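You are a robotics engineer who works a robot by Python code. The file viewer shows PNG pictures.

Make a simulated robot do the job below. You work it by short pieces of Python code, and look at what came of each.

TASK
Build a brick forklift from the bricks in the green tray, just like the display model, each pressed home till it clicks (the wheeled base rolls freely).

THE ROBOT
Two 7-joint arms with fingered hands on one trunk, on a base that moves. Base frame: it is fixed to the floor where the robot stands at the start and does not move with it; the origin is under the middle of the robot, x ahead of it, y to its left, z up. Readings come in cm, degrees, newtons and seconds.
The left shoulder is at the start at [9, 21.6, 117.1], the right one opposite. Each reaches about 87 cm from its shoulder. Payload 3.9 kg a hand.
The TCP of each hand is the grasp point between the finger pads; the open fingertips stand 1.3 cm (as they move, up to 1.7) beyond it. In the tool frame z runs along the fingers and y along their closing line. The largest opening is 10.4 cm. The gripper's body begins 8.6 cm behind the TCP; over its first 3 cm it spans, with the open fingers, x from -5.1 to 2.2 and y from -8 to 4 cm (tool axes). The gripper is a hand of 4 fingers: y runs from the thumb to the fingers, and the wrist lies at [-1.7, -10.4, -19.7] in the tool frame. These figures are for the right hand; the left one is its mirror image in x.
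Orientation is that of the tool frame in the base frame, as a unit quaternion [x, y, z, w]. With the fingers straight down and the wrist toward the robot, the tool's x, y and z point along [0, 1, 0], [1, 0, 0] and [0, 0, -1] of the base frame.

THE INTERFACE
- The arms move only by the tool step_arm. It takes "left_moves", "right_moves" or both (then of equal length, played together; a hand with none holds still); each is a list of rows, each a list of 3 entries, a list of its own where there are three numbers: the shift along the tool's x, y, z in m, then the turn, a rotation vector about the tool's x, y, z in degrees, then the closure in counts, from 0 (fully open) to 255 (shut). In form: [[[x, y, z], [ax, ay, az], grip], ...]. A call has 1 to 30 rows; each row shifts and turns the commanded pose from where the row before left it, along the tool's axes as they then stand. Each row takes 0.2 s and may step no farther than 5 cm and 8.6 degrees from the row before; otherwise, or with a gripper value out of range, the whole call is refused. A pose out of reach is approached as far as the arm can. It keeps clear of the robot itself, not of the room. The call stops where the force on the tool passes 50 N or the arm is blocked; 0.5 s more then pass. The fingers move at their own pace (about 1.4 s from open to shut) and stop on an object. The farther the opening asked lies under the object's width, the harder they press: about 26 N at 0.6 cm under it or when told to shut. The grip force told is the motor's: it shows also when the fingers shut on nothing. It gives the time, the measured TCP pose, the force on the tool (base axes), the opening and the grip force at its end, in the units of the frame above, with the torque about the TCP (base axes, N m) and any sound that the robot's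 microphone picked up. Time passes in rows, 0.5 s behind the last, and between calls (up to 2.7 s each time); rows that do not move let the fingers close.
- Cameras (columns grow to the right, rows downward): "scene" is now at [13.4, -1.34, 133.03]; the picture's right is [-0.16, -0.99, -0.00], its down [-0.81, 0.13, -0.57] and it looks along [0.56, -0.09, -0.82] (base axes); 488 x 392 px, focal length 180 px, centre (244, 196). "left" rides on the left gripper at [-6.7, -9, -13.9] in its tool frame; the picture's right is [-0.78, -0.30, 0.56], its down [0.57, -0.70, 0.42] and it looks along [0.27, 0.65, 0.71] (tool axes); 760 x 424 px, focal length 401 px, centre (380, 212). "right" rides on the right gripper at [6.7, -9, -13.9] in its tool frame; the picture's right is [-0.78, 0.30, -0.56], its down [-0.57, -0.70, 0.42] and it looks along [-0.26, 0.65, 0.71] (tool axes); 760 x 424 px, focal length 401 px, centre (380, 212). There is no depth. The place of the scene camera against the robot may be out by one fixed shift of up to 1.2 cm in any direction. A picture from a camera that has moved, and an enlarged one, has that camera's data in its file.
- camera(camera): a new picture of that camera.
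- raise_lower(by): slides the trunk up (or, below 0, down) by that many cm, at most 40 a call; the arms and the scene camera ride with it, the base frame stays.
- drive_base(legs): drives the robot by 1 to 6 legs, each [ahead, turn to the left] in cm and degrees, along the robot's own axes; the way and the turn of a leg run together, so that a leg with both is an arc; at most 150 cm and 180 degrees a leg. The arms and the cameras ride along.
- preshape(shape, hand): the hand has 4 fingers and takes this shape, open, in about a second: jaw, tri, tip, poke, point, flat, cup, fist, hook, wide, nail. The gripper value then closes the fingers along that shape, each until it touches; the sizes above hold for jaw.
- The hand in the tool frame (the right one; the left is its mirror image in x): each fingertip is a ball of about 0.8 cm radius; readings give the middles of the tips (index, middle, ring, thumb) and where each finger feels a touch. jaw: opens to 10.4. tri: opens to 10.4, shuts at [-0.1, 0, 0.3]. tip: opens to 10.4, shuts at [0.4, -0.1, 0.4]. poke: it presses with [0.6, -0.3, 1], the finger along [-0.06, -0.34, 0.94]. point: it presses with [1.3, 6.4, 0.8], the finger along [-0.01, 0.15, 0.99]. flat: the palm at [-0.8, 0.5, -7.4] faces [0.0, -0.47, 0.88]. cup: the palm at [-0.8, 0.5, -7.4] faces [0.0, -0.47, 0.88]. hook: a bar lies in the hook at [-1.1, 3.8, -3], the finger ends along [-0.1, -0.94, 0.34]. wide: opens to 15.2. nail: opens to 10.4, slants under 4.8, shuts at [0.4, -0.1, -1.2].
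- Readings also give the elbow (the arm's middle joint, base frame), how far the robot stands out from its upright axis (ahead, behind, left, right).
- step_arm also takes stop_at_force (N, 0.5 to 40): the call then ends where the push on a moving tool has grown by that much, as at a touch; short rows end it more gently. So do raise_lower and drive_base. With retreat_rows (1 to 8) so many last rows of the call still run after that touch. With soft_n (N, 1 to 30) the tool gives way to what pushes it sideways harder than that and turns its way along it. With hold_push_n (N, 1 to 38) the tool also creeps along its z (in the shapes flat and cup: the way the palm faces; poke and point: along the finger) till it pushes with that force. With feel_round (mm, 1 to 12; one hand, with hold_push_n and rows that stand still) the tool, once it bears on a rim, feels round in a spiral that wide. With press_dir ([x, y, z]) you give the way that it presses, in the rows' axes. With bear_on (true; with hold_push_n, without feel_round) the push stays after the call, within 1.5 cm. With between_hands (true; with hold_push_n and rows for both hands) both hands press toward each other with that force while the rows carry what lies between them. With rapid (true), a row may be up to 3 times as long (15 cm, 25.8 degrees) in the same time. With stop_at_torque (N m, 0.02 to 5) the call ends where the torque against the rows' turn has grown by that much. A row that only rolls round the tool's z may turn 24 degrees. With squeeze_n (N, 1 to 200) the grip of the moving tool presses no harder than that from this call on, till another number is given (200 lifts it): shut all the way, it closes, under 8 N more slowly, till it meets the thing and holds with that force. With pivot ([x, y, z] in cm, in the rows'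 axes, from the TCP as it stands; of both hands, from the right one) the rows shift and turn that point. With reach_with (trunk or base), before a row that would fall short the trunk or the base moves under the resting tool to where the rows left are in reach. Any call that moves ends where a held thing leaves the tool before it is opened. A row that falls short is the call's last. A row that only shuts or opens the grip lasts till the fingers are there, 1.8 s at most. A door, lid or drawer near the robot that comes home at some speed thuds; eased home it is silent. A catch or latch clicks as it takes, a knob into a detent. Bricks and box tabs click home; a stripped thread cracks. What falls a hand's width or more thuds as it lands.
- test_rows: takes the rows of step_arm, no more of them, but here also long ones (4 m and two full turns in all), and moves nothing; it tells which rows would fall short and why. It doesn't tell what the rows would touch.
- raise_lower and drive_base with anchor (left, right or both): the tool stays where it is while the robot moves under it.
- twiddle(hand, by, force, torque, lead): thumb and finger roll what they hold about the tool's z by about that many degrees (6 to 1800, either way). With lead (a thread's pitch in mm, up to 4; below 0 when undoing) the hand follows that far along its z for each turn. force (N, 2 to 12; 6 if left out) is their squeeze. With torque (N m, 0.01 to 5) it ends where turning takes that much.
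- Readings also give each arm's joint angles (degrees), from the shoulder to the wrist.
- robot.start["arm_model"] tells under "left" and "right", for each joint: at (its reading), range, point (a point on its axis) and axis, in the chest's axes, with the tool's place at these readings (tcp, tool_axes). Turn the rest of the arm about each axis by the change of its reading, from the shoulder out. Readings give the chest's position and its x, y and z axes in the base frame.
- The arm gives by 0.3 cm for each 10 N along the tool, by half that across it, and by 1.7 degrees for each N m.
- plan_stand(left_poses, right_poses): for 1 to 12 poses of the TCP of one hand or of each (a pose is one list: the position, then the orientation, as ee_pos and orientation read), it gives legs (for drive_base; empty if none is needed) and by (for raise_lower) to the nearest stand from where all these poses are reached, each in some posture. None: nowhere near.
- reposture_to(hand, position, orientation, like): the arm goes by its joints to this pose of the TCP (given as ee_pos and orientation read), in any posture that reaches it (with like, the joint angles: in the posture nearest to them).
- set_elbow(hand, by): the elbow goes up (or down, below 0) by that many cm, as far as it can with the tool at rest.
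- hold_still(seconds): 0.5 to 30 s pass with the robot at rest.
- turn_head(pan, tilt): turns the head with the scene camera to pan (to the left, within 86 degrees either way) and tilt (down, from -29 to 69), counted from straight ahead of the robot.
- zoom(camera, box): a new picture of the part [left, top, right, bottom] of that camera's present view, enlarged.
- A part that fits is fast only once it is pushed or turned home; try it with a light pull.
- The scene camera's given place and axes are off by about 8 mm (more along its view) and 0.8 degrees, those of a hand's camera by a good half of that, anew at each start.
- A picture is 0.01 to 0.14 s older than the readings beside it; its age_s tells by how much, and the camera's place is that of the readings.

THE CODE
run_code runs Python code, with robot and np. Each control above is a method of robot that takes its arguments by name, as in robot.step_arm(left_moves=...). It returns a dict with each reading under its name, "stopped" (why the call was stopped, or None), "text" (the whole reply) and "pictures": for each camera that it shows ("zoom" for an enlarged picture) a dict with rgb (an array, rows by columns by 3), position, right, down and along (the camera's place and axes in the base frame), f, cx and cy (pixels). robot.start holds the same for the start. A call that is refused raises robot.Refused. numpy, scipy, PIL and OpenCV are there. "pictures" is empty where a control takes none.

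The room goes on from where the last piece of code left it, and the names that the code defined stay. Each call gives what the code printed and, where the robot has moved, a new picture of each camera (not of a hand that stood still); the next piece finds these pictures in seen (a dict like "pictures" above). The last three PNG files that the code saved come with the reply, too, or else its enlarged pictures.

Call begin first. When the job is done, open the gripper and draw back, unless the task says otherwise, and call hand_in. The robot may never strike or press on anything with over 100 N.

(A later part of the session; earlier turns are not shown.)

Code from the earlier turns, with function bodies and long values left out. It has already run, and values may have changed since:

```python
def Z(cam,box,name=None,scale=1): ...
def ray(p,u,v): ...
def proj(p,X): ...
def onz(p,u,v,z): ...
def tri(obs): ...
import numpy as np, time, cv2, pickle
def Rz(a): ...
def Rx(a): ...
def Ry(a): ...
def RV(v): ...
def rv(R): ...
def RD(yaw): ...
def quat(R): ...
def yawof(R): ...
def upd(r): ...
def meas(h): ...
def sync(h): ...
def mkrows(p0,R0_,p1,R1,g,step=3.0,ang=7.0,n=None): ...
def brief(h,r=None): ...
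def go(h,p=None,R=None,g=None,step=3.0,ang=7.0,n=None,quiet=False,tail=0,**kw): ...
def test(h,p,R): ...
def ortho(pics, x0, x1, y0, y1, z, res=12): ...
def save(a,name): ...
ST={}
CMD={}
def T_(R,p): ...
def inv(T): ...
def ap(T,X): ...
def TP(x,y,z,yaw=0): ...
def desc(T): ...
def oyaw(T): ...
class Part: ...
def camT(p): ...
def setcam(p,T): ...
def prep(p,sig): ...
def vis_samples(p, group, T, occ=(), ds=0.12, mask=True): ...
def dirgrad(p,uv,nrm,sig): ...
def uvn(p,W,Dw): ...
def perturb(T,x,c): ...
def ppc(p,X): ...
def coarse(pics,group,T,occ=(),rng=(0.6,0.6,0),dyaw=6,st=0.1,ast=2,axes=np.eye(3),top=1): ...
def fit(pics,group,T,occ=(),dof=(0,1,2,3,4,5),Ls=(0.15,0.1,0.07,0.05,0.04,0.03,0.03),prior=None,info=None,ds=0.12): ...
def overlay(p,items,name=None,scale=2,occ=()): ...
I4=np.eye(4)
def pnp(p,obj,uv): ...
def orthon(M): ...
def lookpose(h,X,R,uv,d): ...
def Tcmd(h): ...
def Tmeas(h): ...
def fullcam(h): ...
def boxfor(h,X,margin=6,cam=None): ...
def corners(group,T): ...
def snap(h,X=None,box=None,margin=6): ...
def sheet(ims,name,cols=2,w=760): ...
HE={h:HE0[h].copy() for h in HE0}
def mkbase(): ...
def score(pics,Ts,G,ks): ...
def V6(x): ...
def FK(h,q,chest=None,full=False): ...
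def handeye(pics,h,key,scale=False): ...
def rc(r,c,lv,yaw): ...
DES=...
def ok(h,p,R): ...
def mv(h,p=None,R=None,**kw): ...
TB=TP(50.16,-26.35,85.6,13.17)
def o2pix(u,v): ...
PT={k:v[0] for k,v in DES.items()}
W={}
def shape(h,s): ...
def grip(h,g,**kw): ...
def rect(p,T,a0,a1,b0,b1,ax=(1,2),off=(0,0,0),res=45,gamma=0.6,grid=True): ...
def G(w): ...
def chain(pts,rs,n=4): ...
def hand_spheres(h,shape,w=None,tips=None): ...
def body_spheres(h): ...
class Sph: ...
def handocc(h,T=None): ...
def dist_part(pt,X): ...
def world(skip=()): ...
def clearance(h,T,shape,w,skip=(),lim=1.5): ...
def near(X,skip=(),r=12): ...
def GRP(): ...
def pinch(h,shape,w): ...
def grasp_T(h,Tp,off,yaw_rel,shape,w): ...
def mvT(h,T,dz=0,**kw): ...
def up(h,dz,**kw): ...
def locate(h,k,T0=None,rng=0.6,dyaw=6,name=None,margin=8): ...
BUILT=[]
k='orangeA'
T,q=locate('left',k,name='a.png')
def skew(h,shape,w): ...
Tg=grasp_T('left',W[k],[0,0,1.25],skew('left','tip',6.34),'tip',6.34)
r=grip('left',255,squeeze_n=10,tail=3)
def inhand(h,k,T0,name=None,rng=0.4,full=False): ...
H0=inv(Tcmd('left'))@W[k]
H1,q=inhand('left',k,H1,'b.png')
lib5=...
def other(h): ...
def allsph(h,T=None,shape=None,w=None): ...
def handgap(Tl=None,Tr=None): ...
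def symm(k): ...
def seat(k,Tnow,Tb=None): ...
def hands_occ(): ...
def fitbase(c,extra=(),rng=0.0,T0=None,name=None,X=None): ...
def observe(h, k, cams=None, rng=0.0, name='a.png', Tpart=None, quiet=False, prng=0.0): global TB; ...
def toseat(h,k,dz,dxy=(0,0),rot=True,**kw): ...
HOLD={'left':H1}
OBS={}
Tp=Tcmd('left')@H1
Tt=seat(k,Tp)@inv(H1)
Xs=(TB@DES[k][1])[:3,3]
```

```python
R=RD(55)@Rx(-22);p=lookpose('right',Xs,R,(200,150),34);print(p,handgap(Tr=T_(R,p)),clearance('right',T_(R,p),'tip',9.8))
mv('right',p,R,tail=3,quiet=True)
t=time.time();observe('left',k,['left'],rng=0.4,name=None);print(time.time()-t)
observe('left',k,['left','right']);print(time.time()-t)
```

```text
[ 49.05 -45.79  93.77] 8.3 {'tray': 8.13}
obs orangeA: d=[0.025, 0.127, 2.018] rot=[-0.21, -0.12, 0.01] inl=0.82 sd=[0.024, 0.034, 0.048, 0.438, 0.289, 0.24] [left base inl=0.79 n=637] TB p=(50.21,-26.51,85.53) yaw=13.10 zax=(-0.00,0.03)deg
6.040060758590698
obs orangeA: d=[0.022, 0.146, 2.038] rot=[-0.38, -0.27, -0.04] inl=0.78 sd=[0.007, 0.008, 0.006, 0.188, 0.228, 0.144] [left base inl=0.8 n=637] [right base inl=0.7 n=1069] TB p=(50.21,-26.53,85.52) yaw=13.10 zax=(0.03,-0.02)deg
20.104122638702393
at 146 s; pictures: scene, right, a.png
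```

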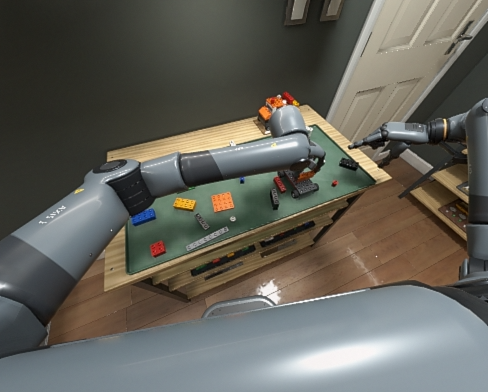

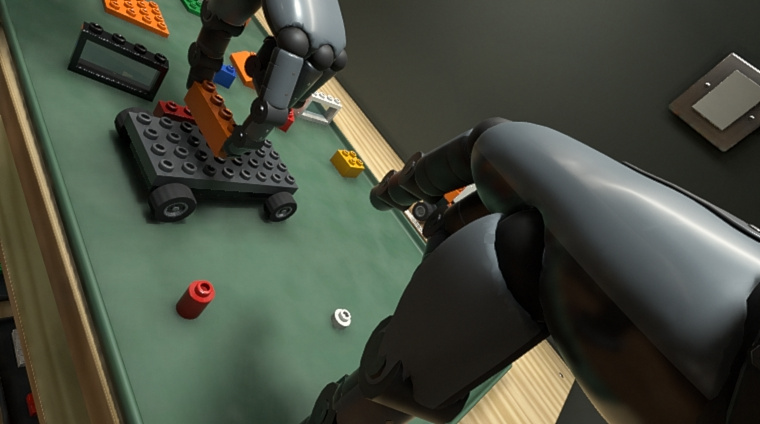

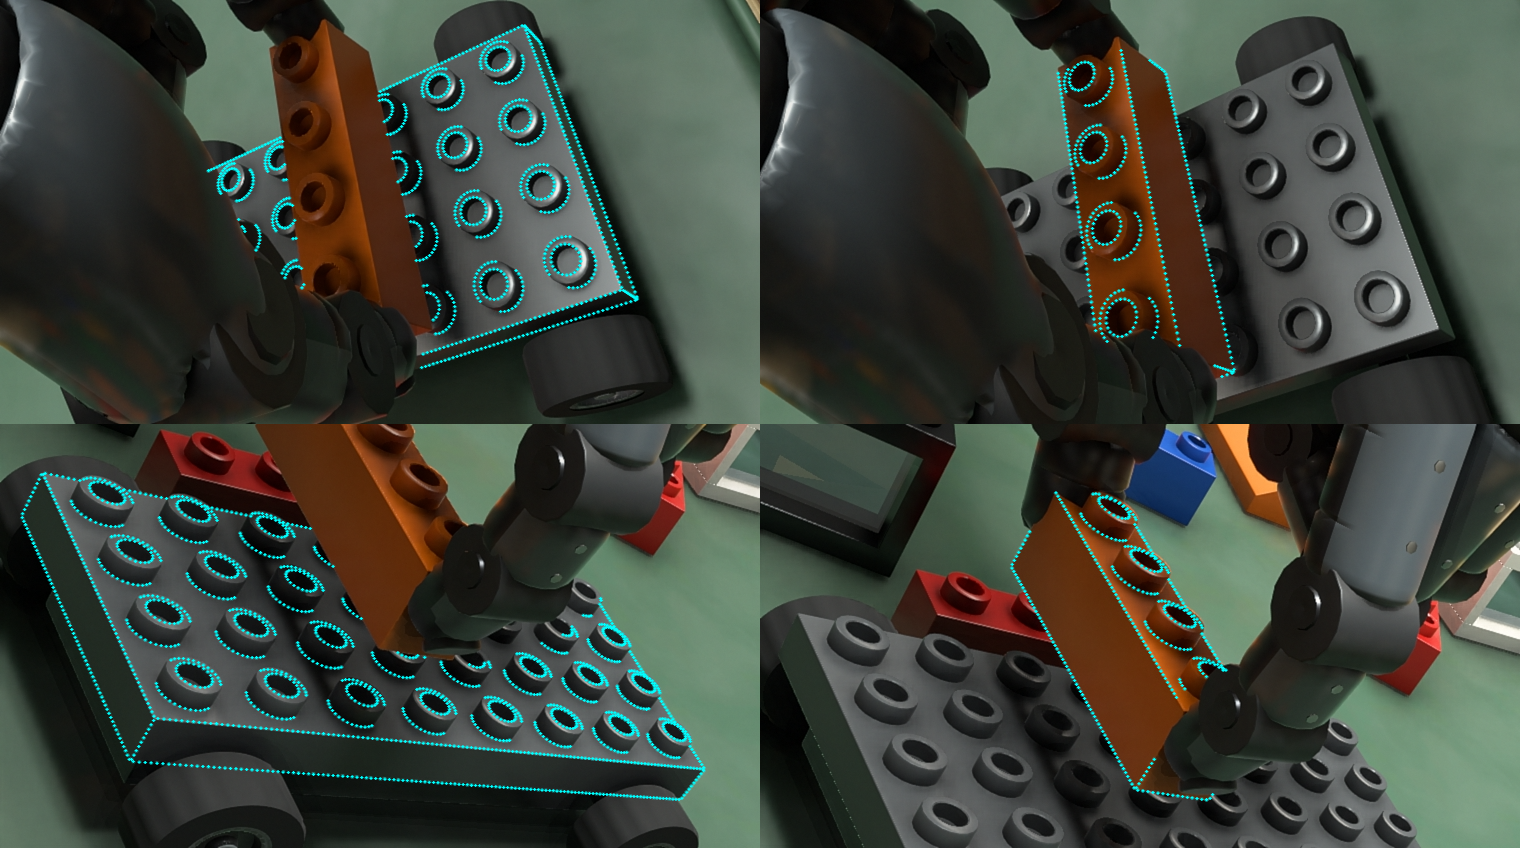

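```python
toseat('left',k,0.6,step=0.5,tail=2,quiet=True)
d,a=observe('left',k,name=None)
toseat('left',k,0.5,rot=False,tail=2,quiet=True)
d,a=observe('left',k,name=None)
def F(h): return np.array(ST.get(h+'_mean force',ST[h+'_wrist_force']))
def extras(r): return {k:v for k,v in r.items() if k not in robot.start.keys() and 'joints allow' not in k and 'mean force' not in k and 'touch' not in k}
for i in range(6):
    r=up('left',-0.1,tail=3,quiet=True);print(i,F('left'),ST['left_moment'],extras(r))
    if F('left')[2]>4: break
d,a=observe('left',k,['left','right'])
```

```text
obs orangeA: d=[-0.003, -0.118, 0.69] rot=[0.17, 0.45, 0.04] inl=0.81 sd=[0.022, 0.033, 0.046, 0.425, 0.272, 0.23] [left base inl=0.79 n=547] TB p=(50.17,-26.39,85.45) yaw=13.18 zax=(-0.09,-0.22)deg
obs orangeA: d=[0.043, -0.057, 0.45] rot=[0.18, 0.45, 0.01] inl=0.81 sd=[0.023, 0.034, 0.048, 0.432, 0.272, 0.23] [left base inl=0.8 n=544] TB p=(50.12,-26.34,85.50) yaw=13.21 zax=(-0.11,-0.28)deg
0 [-0.04 -0.34  0.66] [0.03, -0.03, 0.01] {}
1 [ 0.23 -0.16  2.05] [0.0, -0.03, -0.01] {}
2 [ 0.35 -0.87  2.61] [0.02, 0.03, 0.02] {}
3 [0.04 0.37 5.39] [0.02, 0.0, 0.01] {}
obs orangeA: d=[0.011, -0.002, 0.292] rot=[-0.12, -0.3, 0.05] inl=0.8 sd=[0.007, 0.009, 0.007, 0.203, 0.204, 0.149] [left base inl=0.78 n=553] [right base inl=0.66 n=855] TB p=(50.19,-26.39,85.31) yaw=13.17 zax=(-0.06,-0.38)deg
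at 158 s; pictures: scene, left, a.png
```

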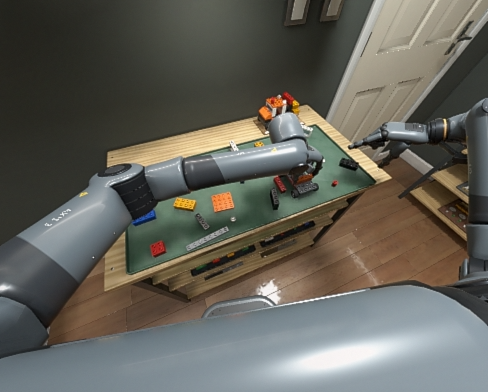

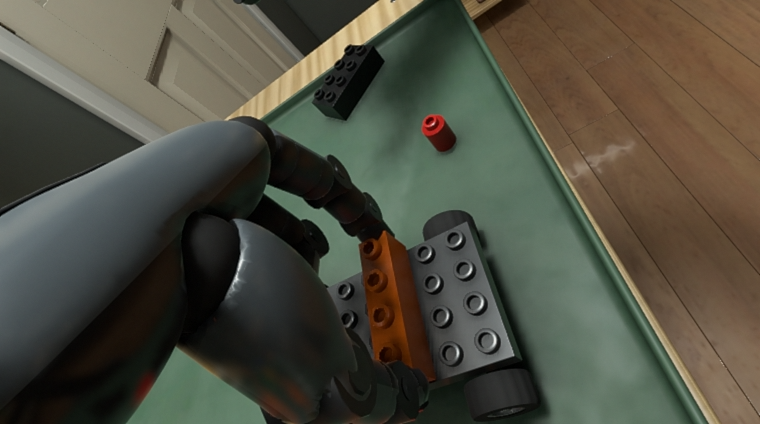

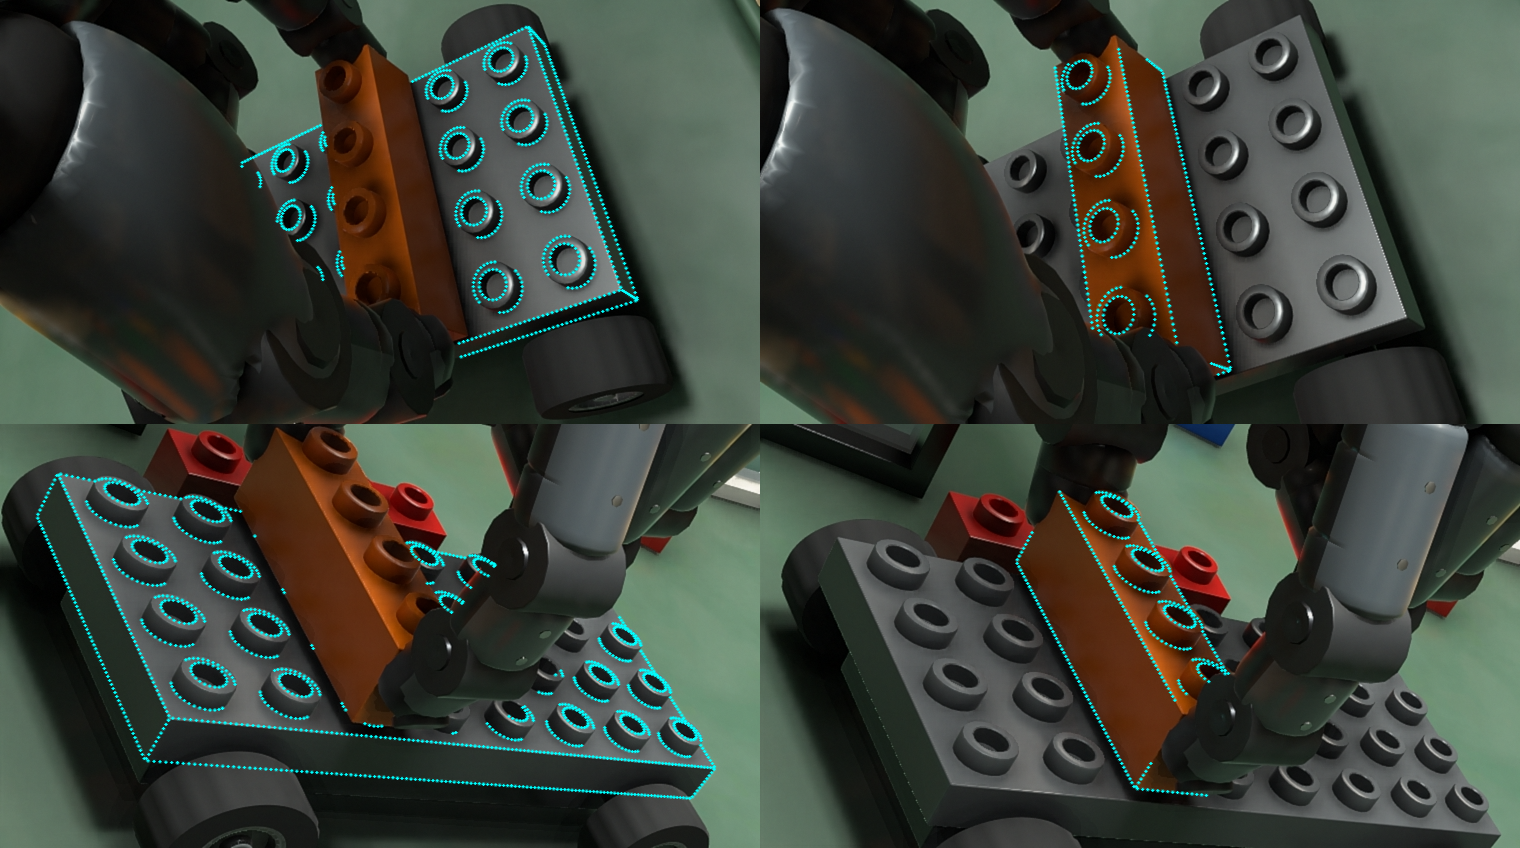

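```python
for i in range(8):
    r=up('left',-0.1,tail=3,quiet=True);print(i,F('left'),ST['left_moment'],ST['left_ee_pos'],ST['left_gripper_width'],extras(r))
    if F('left')[2]>18 or 'click' in r['text']: break
print(r['text'][-600:])
d,a=observe('left',k,['left','right'])
```

```text
0 [ 0.26 -1.14  6.29] [-0.01, 0.05, 0.01] [48.18, -26.87, 87.63] 5.09 {}
1 [-0.01  0.38  7.45] [0.01, 0.02, 0.0] [48.41, -26.93, 87.49] 5.09 {}
2 [-0.1   1.04  7.51] [0.03, 0.0, 0.01] [48.4, -26.93, 87.49] 5.09 {}
3 [ 0.2  -0.91  7.67] [-0.05, 0.03, 0.02] [48.15, -26.96, 87.44] 5.1 {}
4 [-0.22 -0.69  7.29] [-0.01, 0.02, 0.05] [48.1, -26.9, 87.44] 5.06 {}
5 [-0.04  0.25  8.68] [0.0, 0.02, 0.0] [48.21, -26.93, 87.2] 5.06 {'heard': 'click'}
_width: 9.64
right_grasp_force: 0.0
right_shape: tip
right_fingertips: [[1.27, 5.81, 0.34], [-1.08, -0.34, -4.5], [-2.89, -0.69, -5.39], [0.01, -6.05, 0.1]]
right_joint angles: [1.8, 52.3, 30.5, 94.3, 103.3, -89.8, -56.4]
right_elbow: [10.42, -46.25, 98.41]
left joints allow a turn about the tool's z of: [60.0, -70.0]
trunk travel left (down, up): [-60.0, 34.0]
robot x, y, heading: [-0.2, -0.17, -0.1]
stands out: [54.0, 23.5, 29.0, 66.3]
chest position: [-0.05, -0.03, 114.68]
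chest axes: [[1.0, 0.0, 0.0007], [0.0, 1.0, -0.0003], [-0.0007, 0.0003, 1.0]]
head pan, tilt: [-9.0, 55.1]
heard: click
obs orangeA: d=[0.01, -0.001, 0.018] rot=[-0.23, -0.81, -0.06] inl=0.8 sd=[0.007, 0.009, 0.006, 0.208, 0.21, 0.157] [left base inl=0.77 n=555] [right base inl=0.65 n=866] TB p=(50.20,-26.40,85.08) yaw=13.20 zax=(-0.06,-0.45)deg
at 168 s; pictures: scene, left, a.png
```

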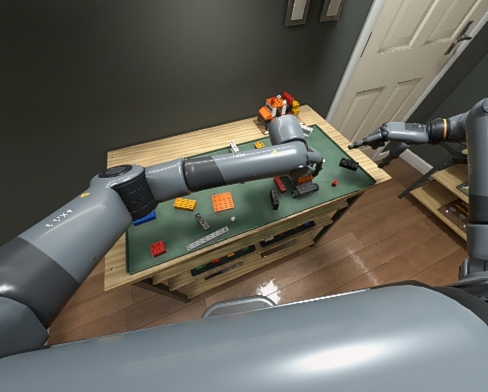

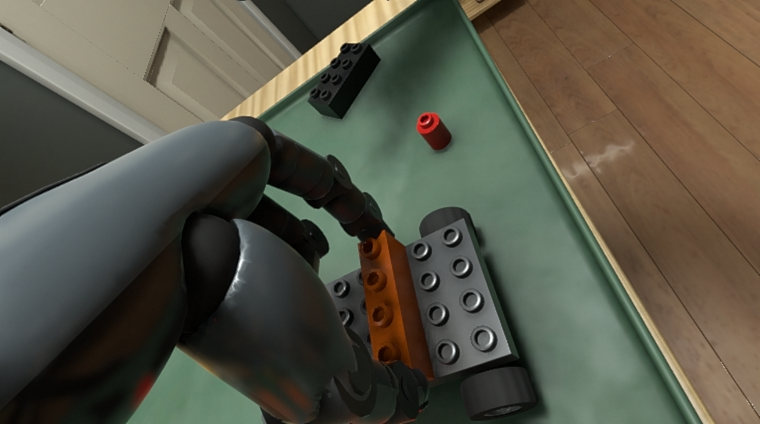

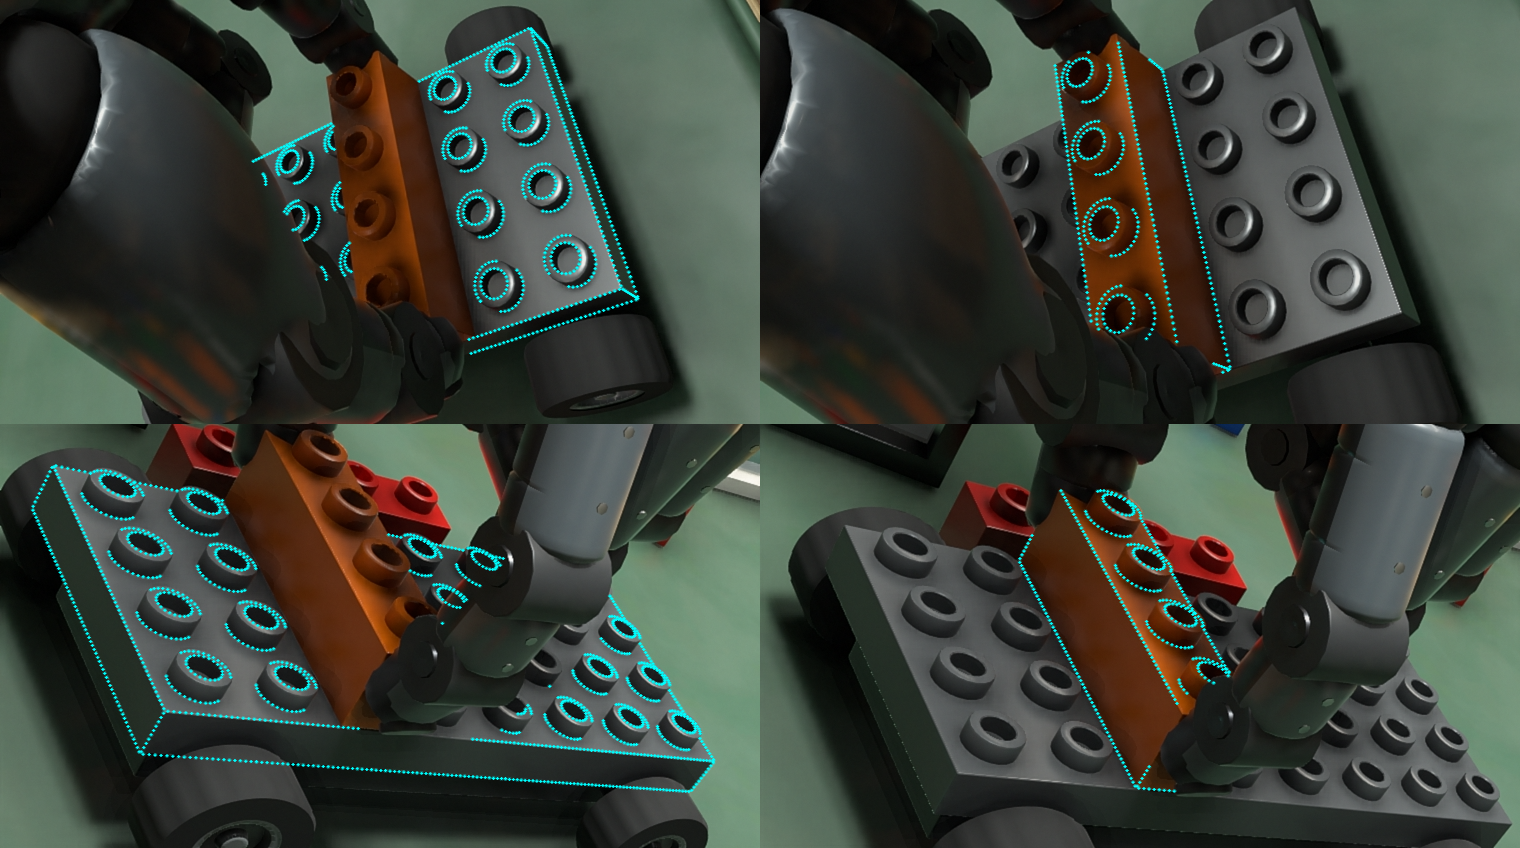

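```python
def release(h,w,back=0.25,lift=3):
    up(h,back,quiet=True)
    r=grip(h,G(w),quiet=True,tail=2);e=extras(r)
    r=up(h,lift,step=0.8,quiet=True,tail=1);print('released',ST[h+'_gripper_width'],e,extras(r))
release('left',7.8)
d,a=observe('left',k,['left'],Tpart=TB@DES[k][1],rng=0.3,name=None)
BUILT.append(k)
up('left',7,quiet=True)
k='green';Tg=grasp_T('left',W[k],[0,0,0.85],90,'tri',3.14)
print(yawof(Tg[:3,:3]),clearance('left',Tg,'tri',4.6))
mv('left',[53,-5,98],RD(-40),quiet=True)
shape('left','tri')
mvT('left',Tg,12,g=G(4.6));mvT('left',Tg,4,tail=3);print(ST['left_joint angles'],ST['left_elbow'])
T,q=locate('left',k,name='a.png')
```

```text
released 7.88 {} {}
obs orangeA: d=[0.01, 0.026, 0.028] rot=[0.13, -0.38, 0.03] inl=0.89 sd=[0.015, 0.019, 0.035, 0.277, 0.241, 0.149] [left base inl=0.73 n=729] TB p=(50.26,-26.47,85.50) yaw=13.12 zax=(-0.11,-0.26)deg
14.98531666541561 {'green': 0.7, 'tray': 0.02}
left t=183.1 p=[53.47 12.88 95.77] yaw=15.1 err=[-0.24  0.05  0.17] rerr=[ 0.13 -0.39  0.13] F=[-0.5, 0.4, 0.3] M=[-0.04, 0.04, 0.01] w=4.59 gf=0.1 {"left joints allow a turn about the tool's z of": [250.0, -80.0]}
left t=184.6 p=[53.47 12.79 87.78] yaw=15.0 err=[-0.24 -0.04  0.18] rerr=[-0.21 -0.27 -0.03] F=[-0.1, 0.4, -0.3] M=[-0.02, 0.01, 0.0] w=4.59 gf=0.1 {'left_mean force': [0.07, -0.29, -0.09], 'right_mean force': [0.03, 0.02, -0.46], "left joints allow a turn about the tool's z of": [250.0, -80.0]}
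[42.5, 55.0, -58.5, 126.1, 26.9, -90.5, 87.7] [25.99, 41.89, 103.72]
locate green p=(54.03,13.16,82.36) yaw=-75.47 zax=(0.00,0.00)deg {'n': 484, 'inl': 0.92, 'rms': 0.0059, 'sd': [0.01, 0.011, 0.024, 0.1]}
at 185 s; pictures: scene, left, a.png
```

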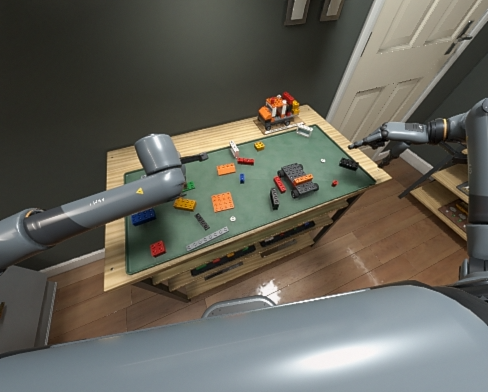

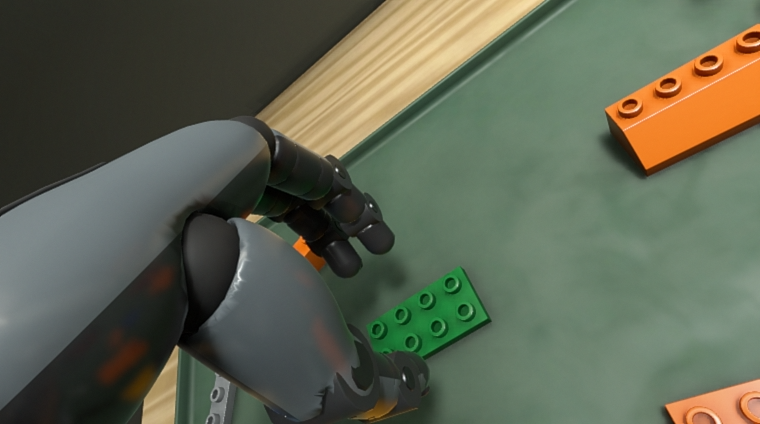

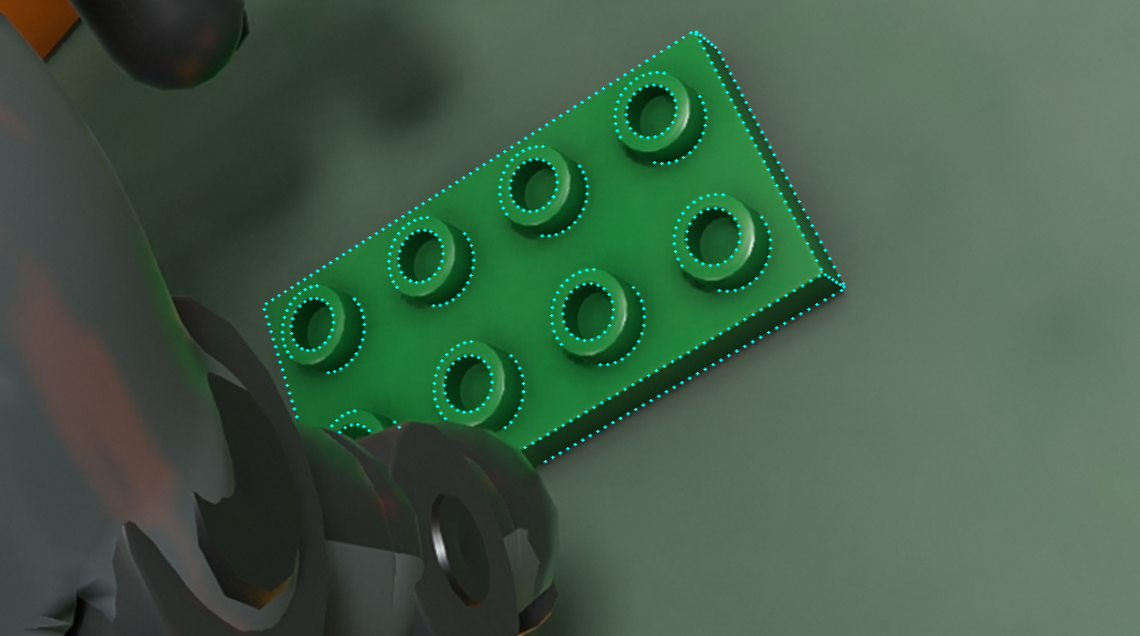

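```python
W[k]=T
Tg=grasp_T('left',W[k],[0,0,0.85],90,'tri',3.14)
mvT('left',Tg,1.5,quiet=True,tail=1)
mvT('left',Tg,0.4,step=0.4,quiet=True,tail=2)
T,q=locate('left',k,rng=0.3);W[k]=T
Tg=grasp_T('left',W[k],[0,0,0.85],90,'tri',3.14)
mvT('left',Tg,0.3,step=0.4,quiet=True,tail=2)
for i in range(8):
    r=up('left',-0.1,tail=3,quiet=True);print(i,round(CMD['left'][0][2],2),F('left'),ST['left_moment'],ST['left_ee_pos'],r.get('left_touch'),extras(r))
    if F('left')[2]>1.2: break
T,q=locate('left',k,rng=0,name='a.png');print((inv(Tcmd('left'))@T)[:3,3],ST['left_fingertips'])
```

```text
locate green p=(53.92,12.97,82.34) yaw=-75.39 zax=(0.00,0.00)deg {'n': 443, 'inl': 0.86, 'rms': 0.007, 'sd': [0.012, 0.013, 0.027, 0.129]}
0 83.74 [ 0.21 -0.09  0.04] [-0.03, 0.0, 0.0] [53.96, 12.95, 83.81] None {}
1 83.64 [-0.01  0.25  0.04] [0.0, 0.01, 0.01] [53.92, 12.94, 83.78] None {}
2 83.54 [0.13 0.23 1.12] [-0.01, -0.01, -0.01] [54.02, 12.85, 83.76] None {}
3 83.44 [-0.1   0.13  4.57] [-0.12, 0.04, 0.03] [53.95, 12.9, 83.81] None {}
locate green p=(53.82,13.09,82.17) yaw=-75.38 zax=(0.00,0.00)deg {'n': 423, 'inl': 0.85, 'rms': 0.0077, 'sd': [0.013, 0.014, 0.028, 0.141]}
[ 0.21 -0.09  1.27] [[-0.95, 3.08, 0.39], [1.08, 3.05, 0.35], [2.92, -0.65, -5.49], [-0.03, -3.23, 0.27]]
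at 195 s; pictures: scene, left, a.png
```

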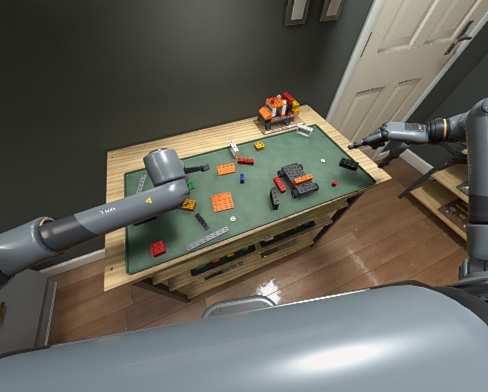

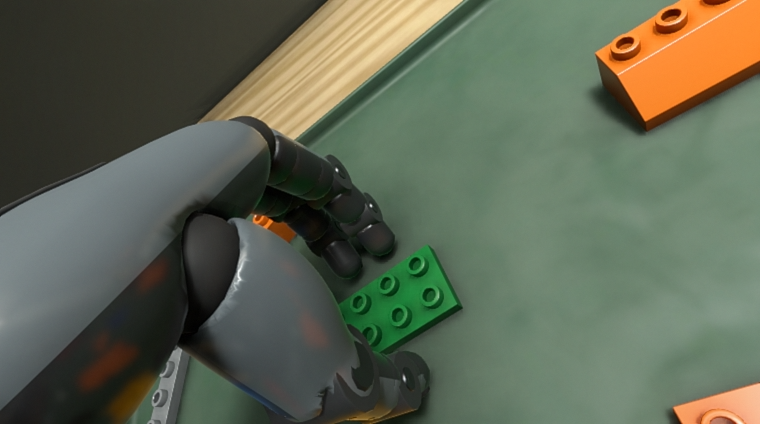

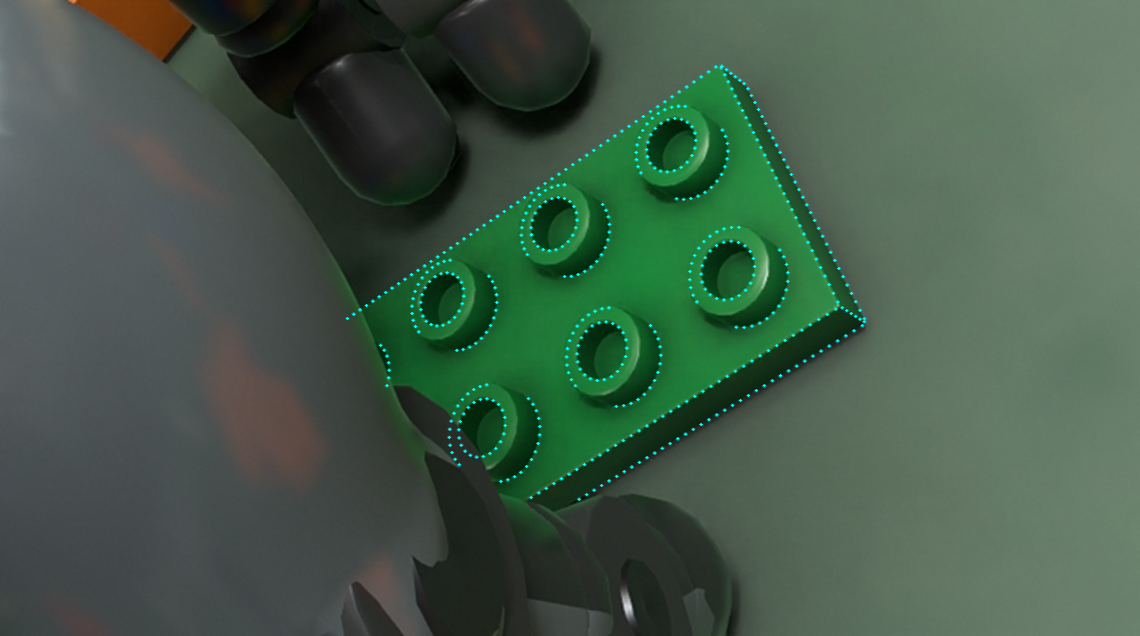

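```python
up('left',0.12,quiet=True,tail=1)
r=grip('left',255,squeeze_n=5,tail=4);print(ST['left_fingertips'])
H1,q=inhand('left',k,inv(Tcmd('left'))@W[k],'a.png',rng=0.3)
up('left',1.5,step=0.4,tail=3);print(ST['left_fingertips'])
H1,q=inhand('left',k,H1,'b.png',rng=0.3)
```

```text
left t=199.0 p=[54.13 13.08 83.92] yaw=14.5 err=[0.17 0.17 0.36] rerr=[-0.19 -0.43 -0.07] F=[0.6, 1.6, 12.4] M=[-0.06, -0.31, 0.03] w=0.94 gf=2.7 {'left_mean force': [0.59, 0.04, 5.02], 'right_mean force': [-0.1, -0.22, 0.15], "left joints allow a turn about the tool's z of": [250.0, -80.0]}
[[-0.83, 1.05, 0.48], [1.12, 1.31, 0.52], [2.92, -0.65, -5.49], [-0.04, -1.87, 0.32]]
inhand green p=(53.57,12.95,81.67) yaw=-73.82 zax=(9.23,1.27)deg tool: [ 0.14 -0.37  1.9 ] {'n': 269, 'inl': 0.52, 'rms': 0.0109, 'sd': [0.051, 0.04, 0.096, 0.627, 0.833, 0.319]}
left t=201.5 p=[53.94 12.97 84.43] yaw=14.5 err=[-0.02  0.06 -0.63] rerr=[ 0.    0.   -0.07] F=[-0.5, -0.4, 1.3] M=[0.02, 0.05, 0.03] w=0.02 gf=3.6 STOP:stopped in row 4 (left hand): the held thing left the tool; the commanded pose is now the measured one {"left joints allow a turn about the tool's z of": [250.0, -80.0], 'stopped in row 4 (left hand)': 'the held thing left the tool; the commanded pose is now the measured one'}
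[[-0.69, 0.49, 0.38], [1.08, 0.42, 0.34], [2.92, -0.65, -5.49], [0.01, -0.87, 0.27]]
inhand green p=(52.73,12.59,82.80) yaw=-73.92 zax=(14.09,1.13)deg tool: [-0.07 -1.27  1.63] {'n': 328, 'inl': 0.48, 'rms': 0.0101, 'sd': [0.039, 0.033, 0.094, 0.71, 0.67, 0.312]}
at 202 s; pictures: scene, left, a.png, b.png
```

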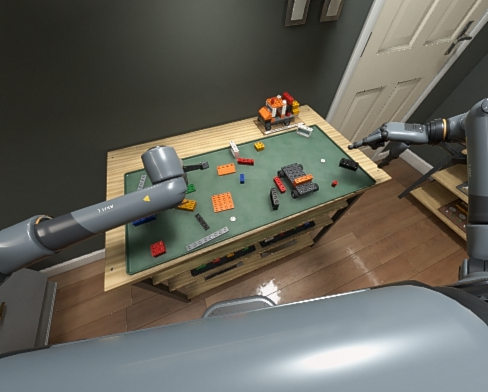

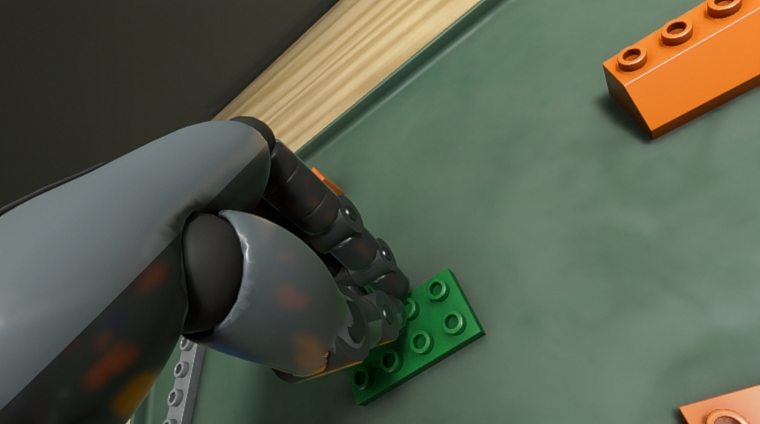

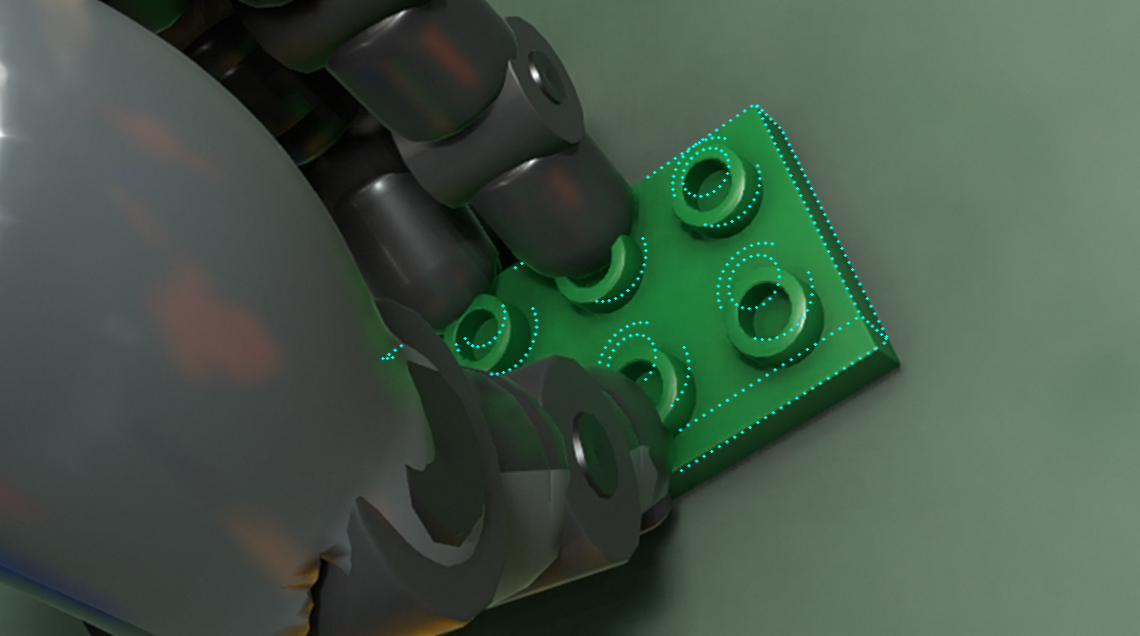

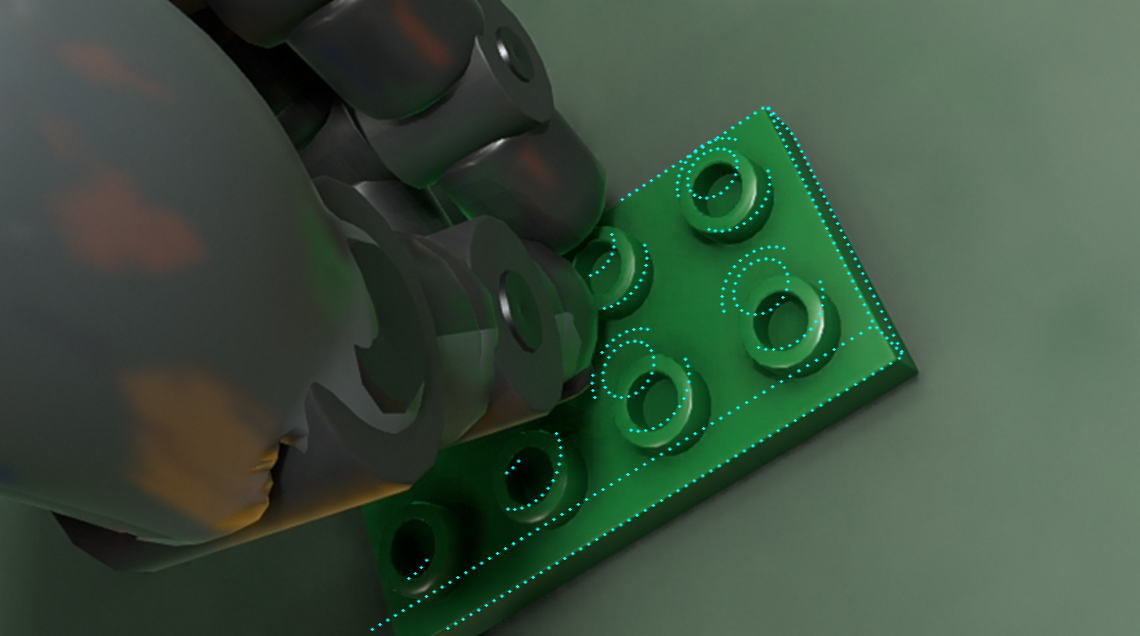

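```python
up('left',3,quiet=True)
mv('left',CMD['left'][0]+[0,0,1],RD(15),quiet=True)
shape('left','nail');grip('left',G(4.2),tail=2,quiet=True);print(ST['left_gripper_width'],ST['left_fingertips'])
T,q=locate('left',k,rng=1.2);W[k]=T
sk=skew('left','nail',3.14);print(sk)
Tg=grasp_T('left',W[k],[0,0,0.9],90+sk,'nail',3.14);print(Tg[:3,3],clearance('left',Tg,'nail',4.2))
mvT('left',Tg,1.5,quiet=True,tail=1)
mvT('left',Tg,0.5,step=0.4,quiet=True,tail=2)
T,q=locate('left',k,rng=0.3);W[k]=T
Tg=grasp_T('left',W[k],[0,0,0.9],90+sk,'nail',3.14)
mvT('left',Tg,0.4,step=0.4,quiet=True,tail=2)
for i in range(8):
    r=up('left',-0.1,tail=3,quiet=True);print(i,round(CMD['left'][0][2],2),F('left'),ST['left_moment'],ST['left_ee_pos'],r.get('left_touch'),extras(r))
    if F('left')[2]>1.5: break
T,q=locate('left',k,rng=0,name='a.png',margin=25);print((inv(Tcmd('left'))@T)[:3,3],ST['left_fingertips'])
```

```text
4.15 [[-0.97, 2.71, -1.25], [1.12, -0.3, -4.61], [2.99, -0.73, -5.38], [-0.07, -2.86, -1.39]]
locate green p=(53.23,13.01,82.22) yaw=-68.11 zax=(0.00,0.00)deg {'n': 443, 'inl': 0.22, 'rms': 0.0145, 'sd': [0.034, 0.039, 0.106, 0.325]}
9.579892042012041
[53.07 13.46 81.87] {'green': 0.54, 'yel24': 0.62, 'tray': -0.13}
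locate green p=(52.92,12.59,82.37) yaw=-57.25 zax=(0.00,0.00)deg {'n': 410, 'inl': 0.84, 'rms': 0.0062, 'sd': [0.01, 0.015, 0.025, 0.141]}
0 82.32 [ 0.22 -0.06  0.25] [0.01, 0.04, -0.01] [52.55, 13.04, 82.35] None {}
1 82.22 [-0.04 -0.04 -0.09] [-0.01, -0.02, -0.04] [52.7, 13.06, 82.33] None {}
2 82.12 [-0.01 -0.06 -0.04] [-0.05, 0.02, 0.02] [52.73, 13.06, 82.12] None {}
3 82.02 [ 0.08  0.06 -0.14] [0.02, -0.01, -0.03] [52.56, 13.08, 82.07] None {}
4 81.92 [0.18 0.59 1.75] [0.0, -0.01, 0.01] [52.64, 13.11, 81.91] None {}
locate green p=(52.88,12.61,82.32) yaw=-57.43 zax=(0.00,0.00)deg {'n': 418, 'inl': 0.88, 'rms': 0.0076, 'sd': [0.007, 0.017, 0.026, 0.139]}
[-0.43 -0.12 -0.4 ] [[-1.01, 2.73, -1.26], [1.12, -0.3, -4.61], [2.99, -0.73, -5.38], [-0.08, -3.01, -1.34]]
at 219 s; pictures: scene, left, a.png
```

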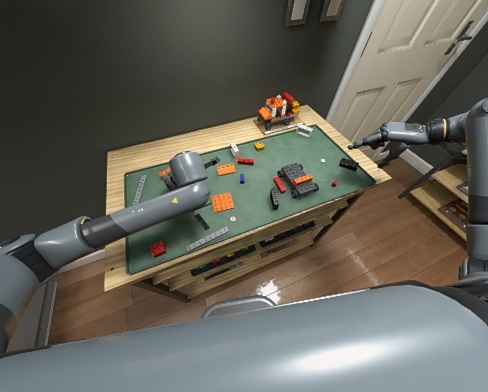

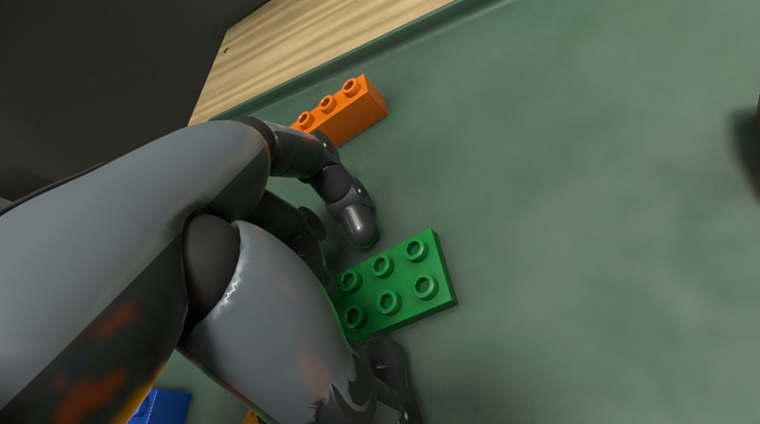

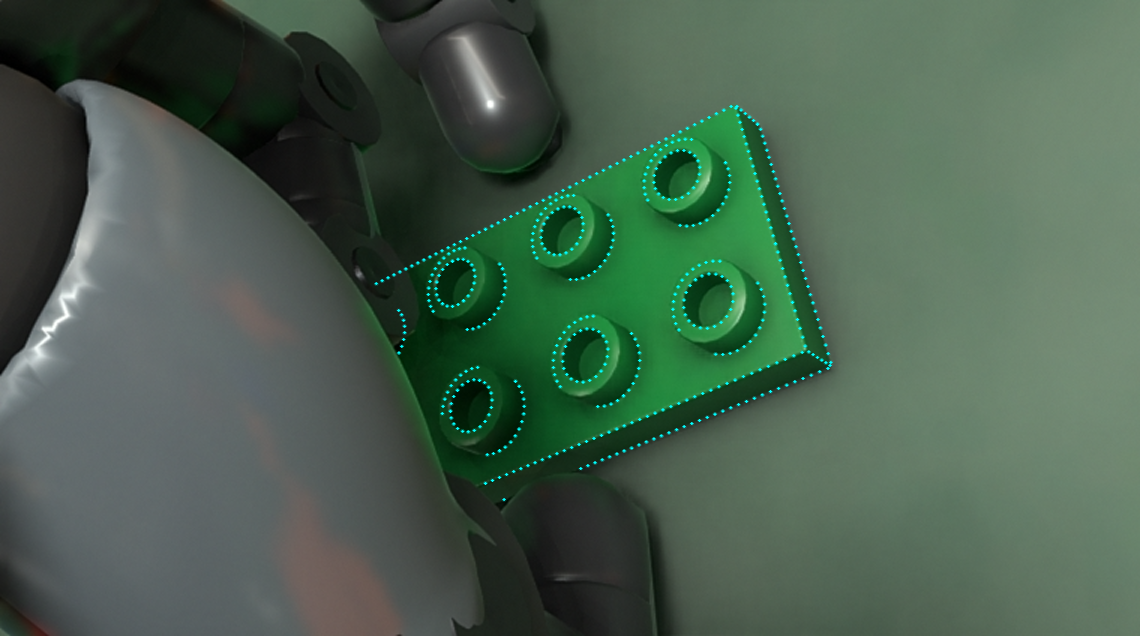

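```python
r=grip('left',255,squeeze_n=5,hold_push_n=3,tail=2);print(ST['left_fingertips']);print(r['text'][-400:])
H1,q=inhand('left',k,inv(Tcmd('left'))@W[k],'a.png',rng=0.3)
```

```text
left t=222.6 p=[52.72 12.92 82.17] yaw=42.4 err=[ 0.04 -0.09  0.25] rerr=[ 0.06 -0.15  0.03] F=[-3.3, -0.8, 6.6] M=[-0.07, -0.14, 0.02] w=2.16 gf=4.7 {'left_mean force': [-0.43, -0.43, 5.53], 'right_mean force': [-0.06, -0.17, -0.04], "left joints allow a turn about the tool's z of": [280.0, -50.0]}
[[-0.8, 1.34, -1.37], [1.11, -0.25, -5.11], [3.0, -0.69, -5.93], [-0.09, -2.15, -1.38]]
, 94.3, 103.2, -89.8, -56.5]
right_elbow: [10.42, -46.08, 98.72]
left joints allow a turn about the tool's z of: [280.0, -50.0]
trunk travel left (down, up): [-60.1, 33.9]
robot x, y, heading: [-0.2, -0.17, -0.1]
stands out: [58.2, 23.5, 44.4, 66.4]
chest position: [0.07, 0.04, 114.72]
chest axes: [[1.0, -0.0002, 0.0008], [0.0002, 1.0, 0.0004], [-0.0008, -0.0004, 1.0]]
head pan, tilt: [-9.0, 55.1]
inhand green p=(53.07,12.70,82.21) yaw=-59.18 zax=(0.49,0.18)deg tool: [-0.48  0.08 -0.29] {'n': 362, 'inl': 0.88, 'rms': 0.0072, 'sd': [0.012, 0.026, 0.032, 0.314, 0.359, 0.188]}
at 223 s; pictures: scene, left, a.png
```

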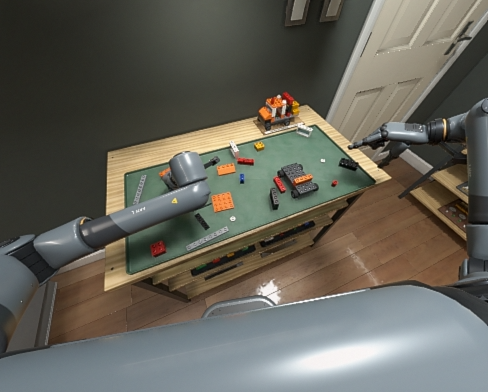

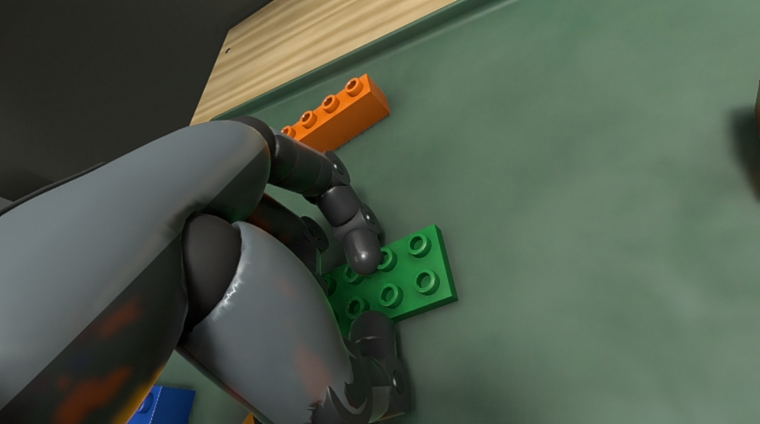

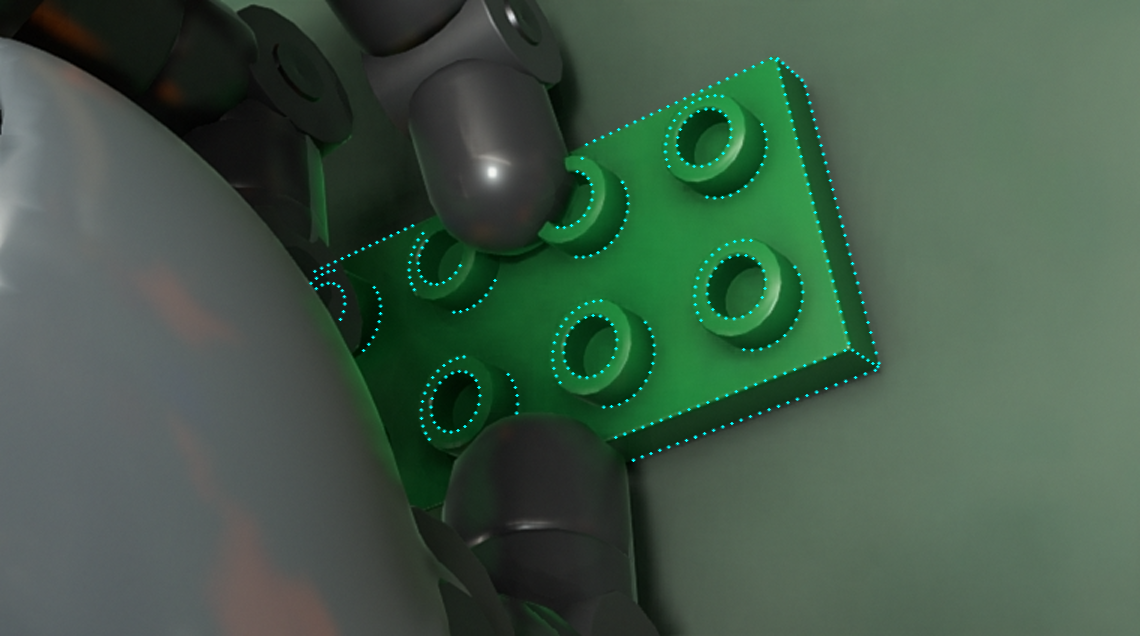

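```python
r=up('left',1.6,step=0.8,tail=3);print(ST['left_fingertips'])
H1,q=inhand('left',k,H1,'b.png',rng=0.3)
```

```text
left t=226.0 p=[52.59 13.2  82.98] yaw=42.2 err=[-0.09  0.19 -0.54] rerr=[ 0.    0.   -0.12] F=[0.7, 0.8, 0.3] M=[-0.05, 0.02, 0.04] w=0.02 gf=4.8 STOP:stopped in row 3 (left hand): the held thing left the tool; the commanded pose is now the measured one {"left joints allow a turn about the tool's z of": [280.0, -50.0], 'stopped in row 3 (left hand)': 'the held thing left the tool; the commanded pose is now the measured one'}
[[-0.73, 0.24, -1.37], [1.07, -0.3, -5.59], [3.07, -0.52, -6.24], [-0.15, -0.85, -1.36]]
inhand green p=(53.20,13.15,83.19) yaw=-57.19 zax=(2.86,3.40)deg tool: [-0.44  0.42 -0.21] {'n': 273, 'inl': 0.18, 'rms': 0.0119, 'sd': [0.048, 0.129, 0.151, 0.944, 0.998, 0.713]}
at 226 s; pictures: scene, left, b.png
```

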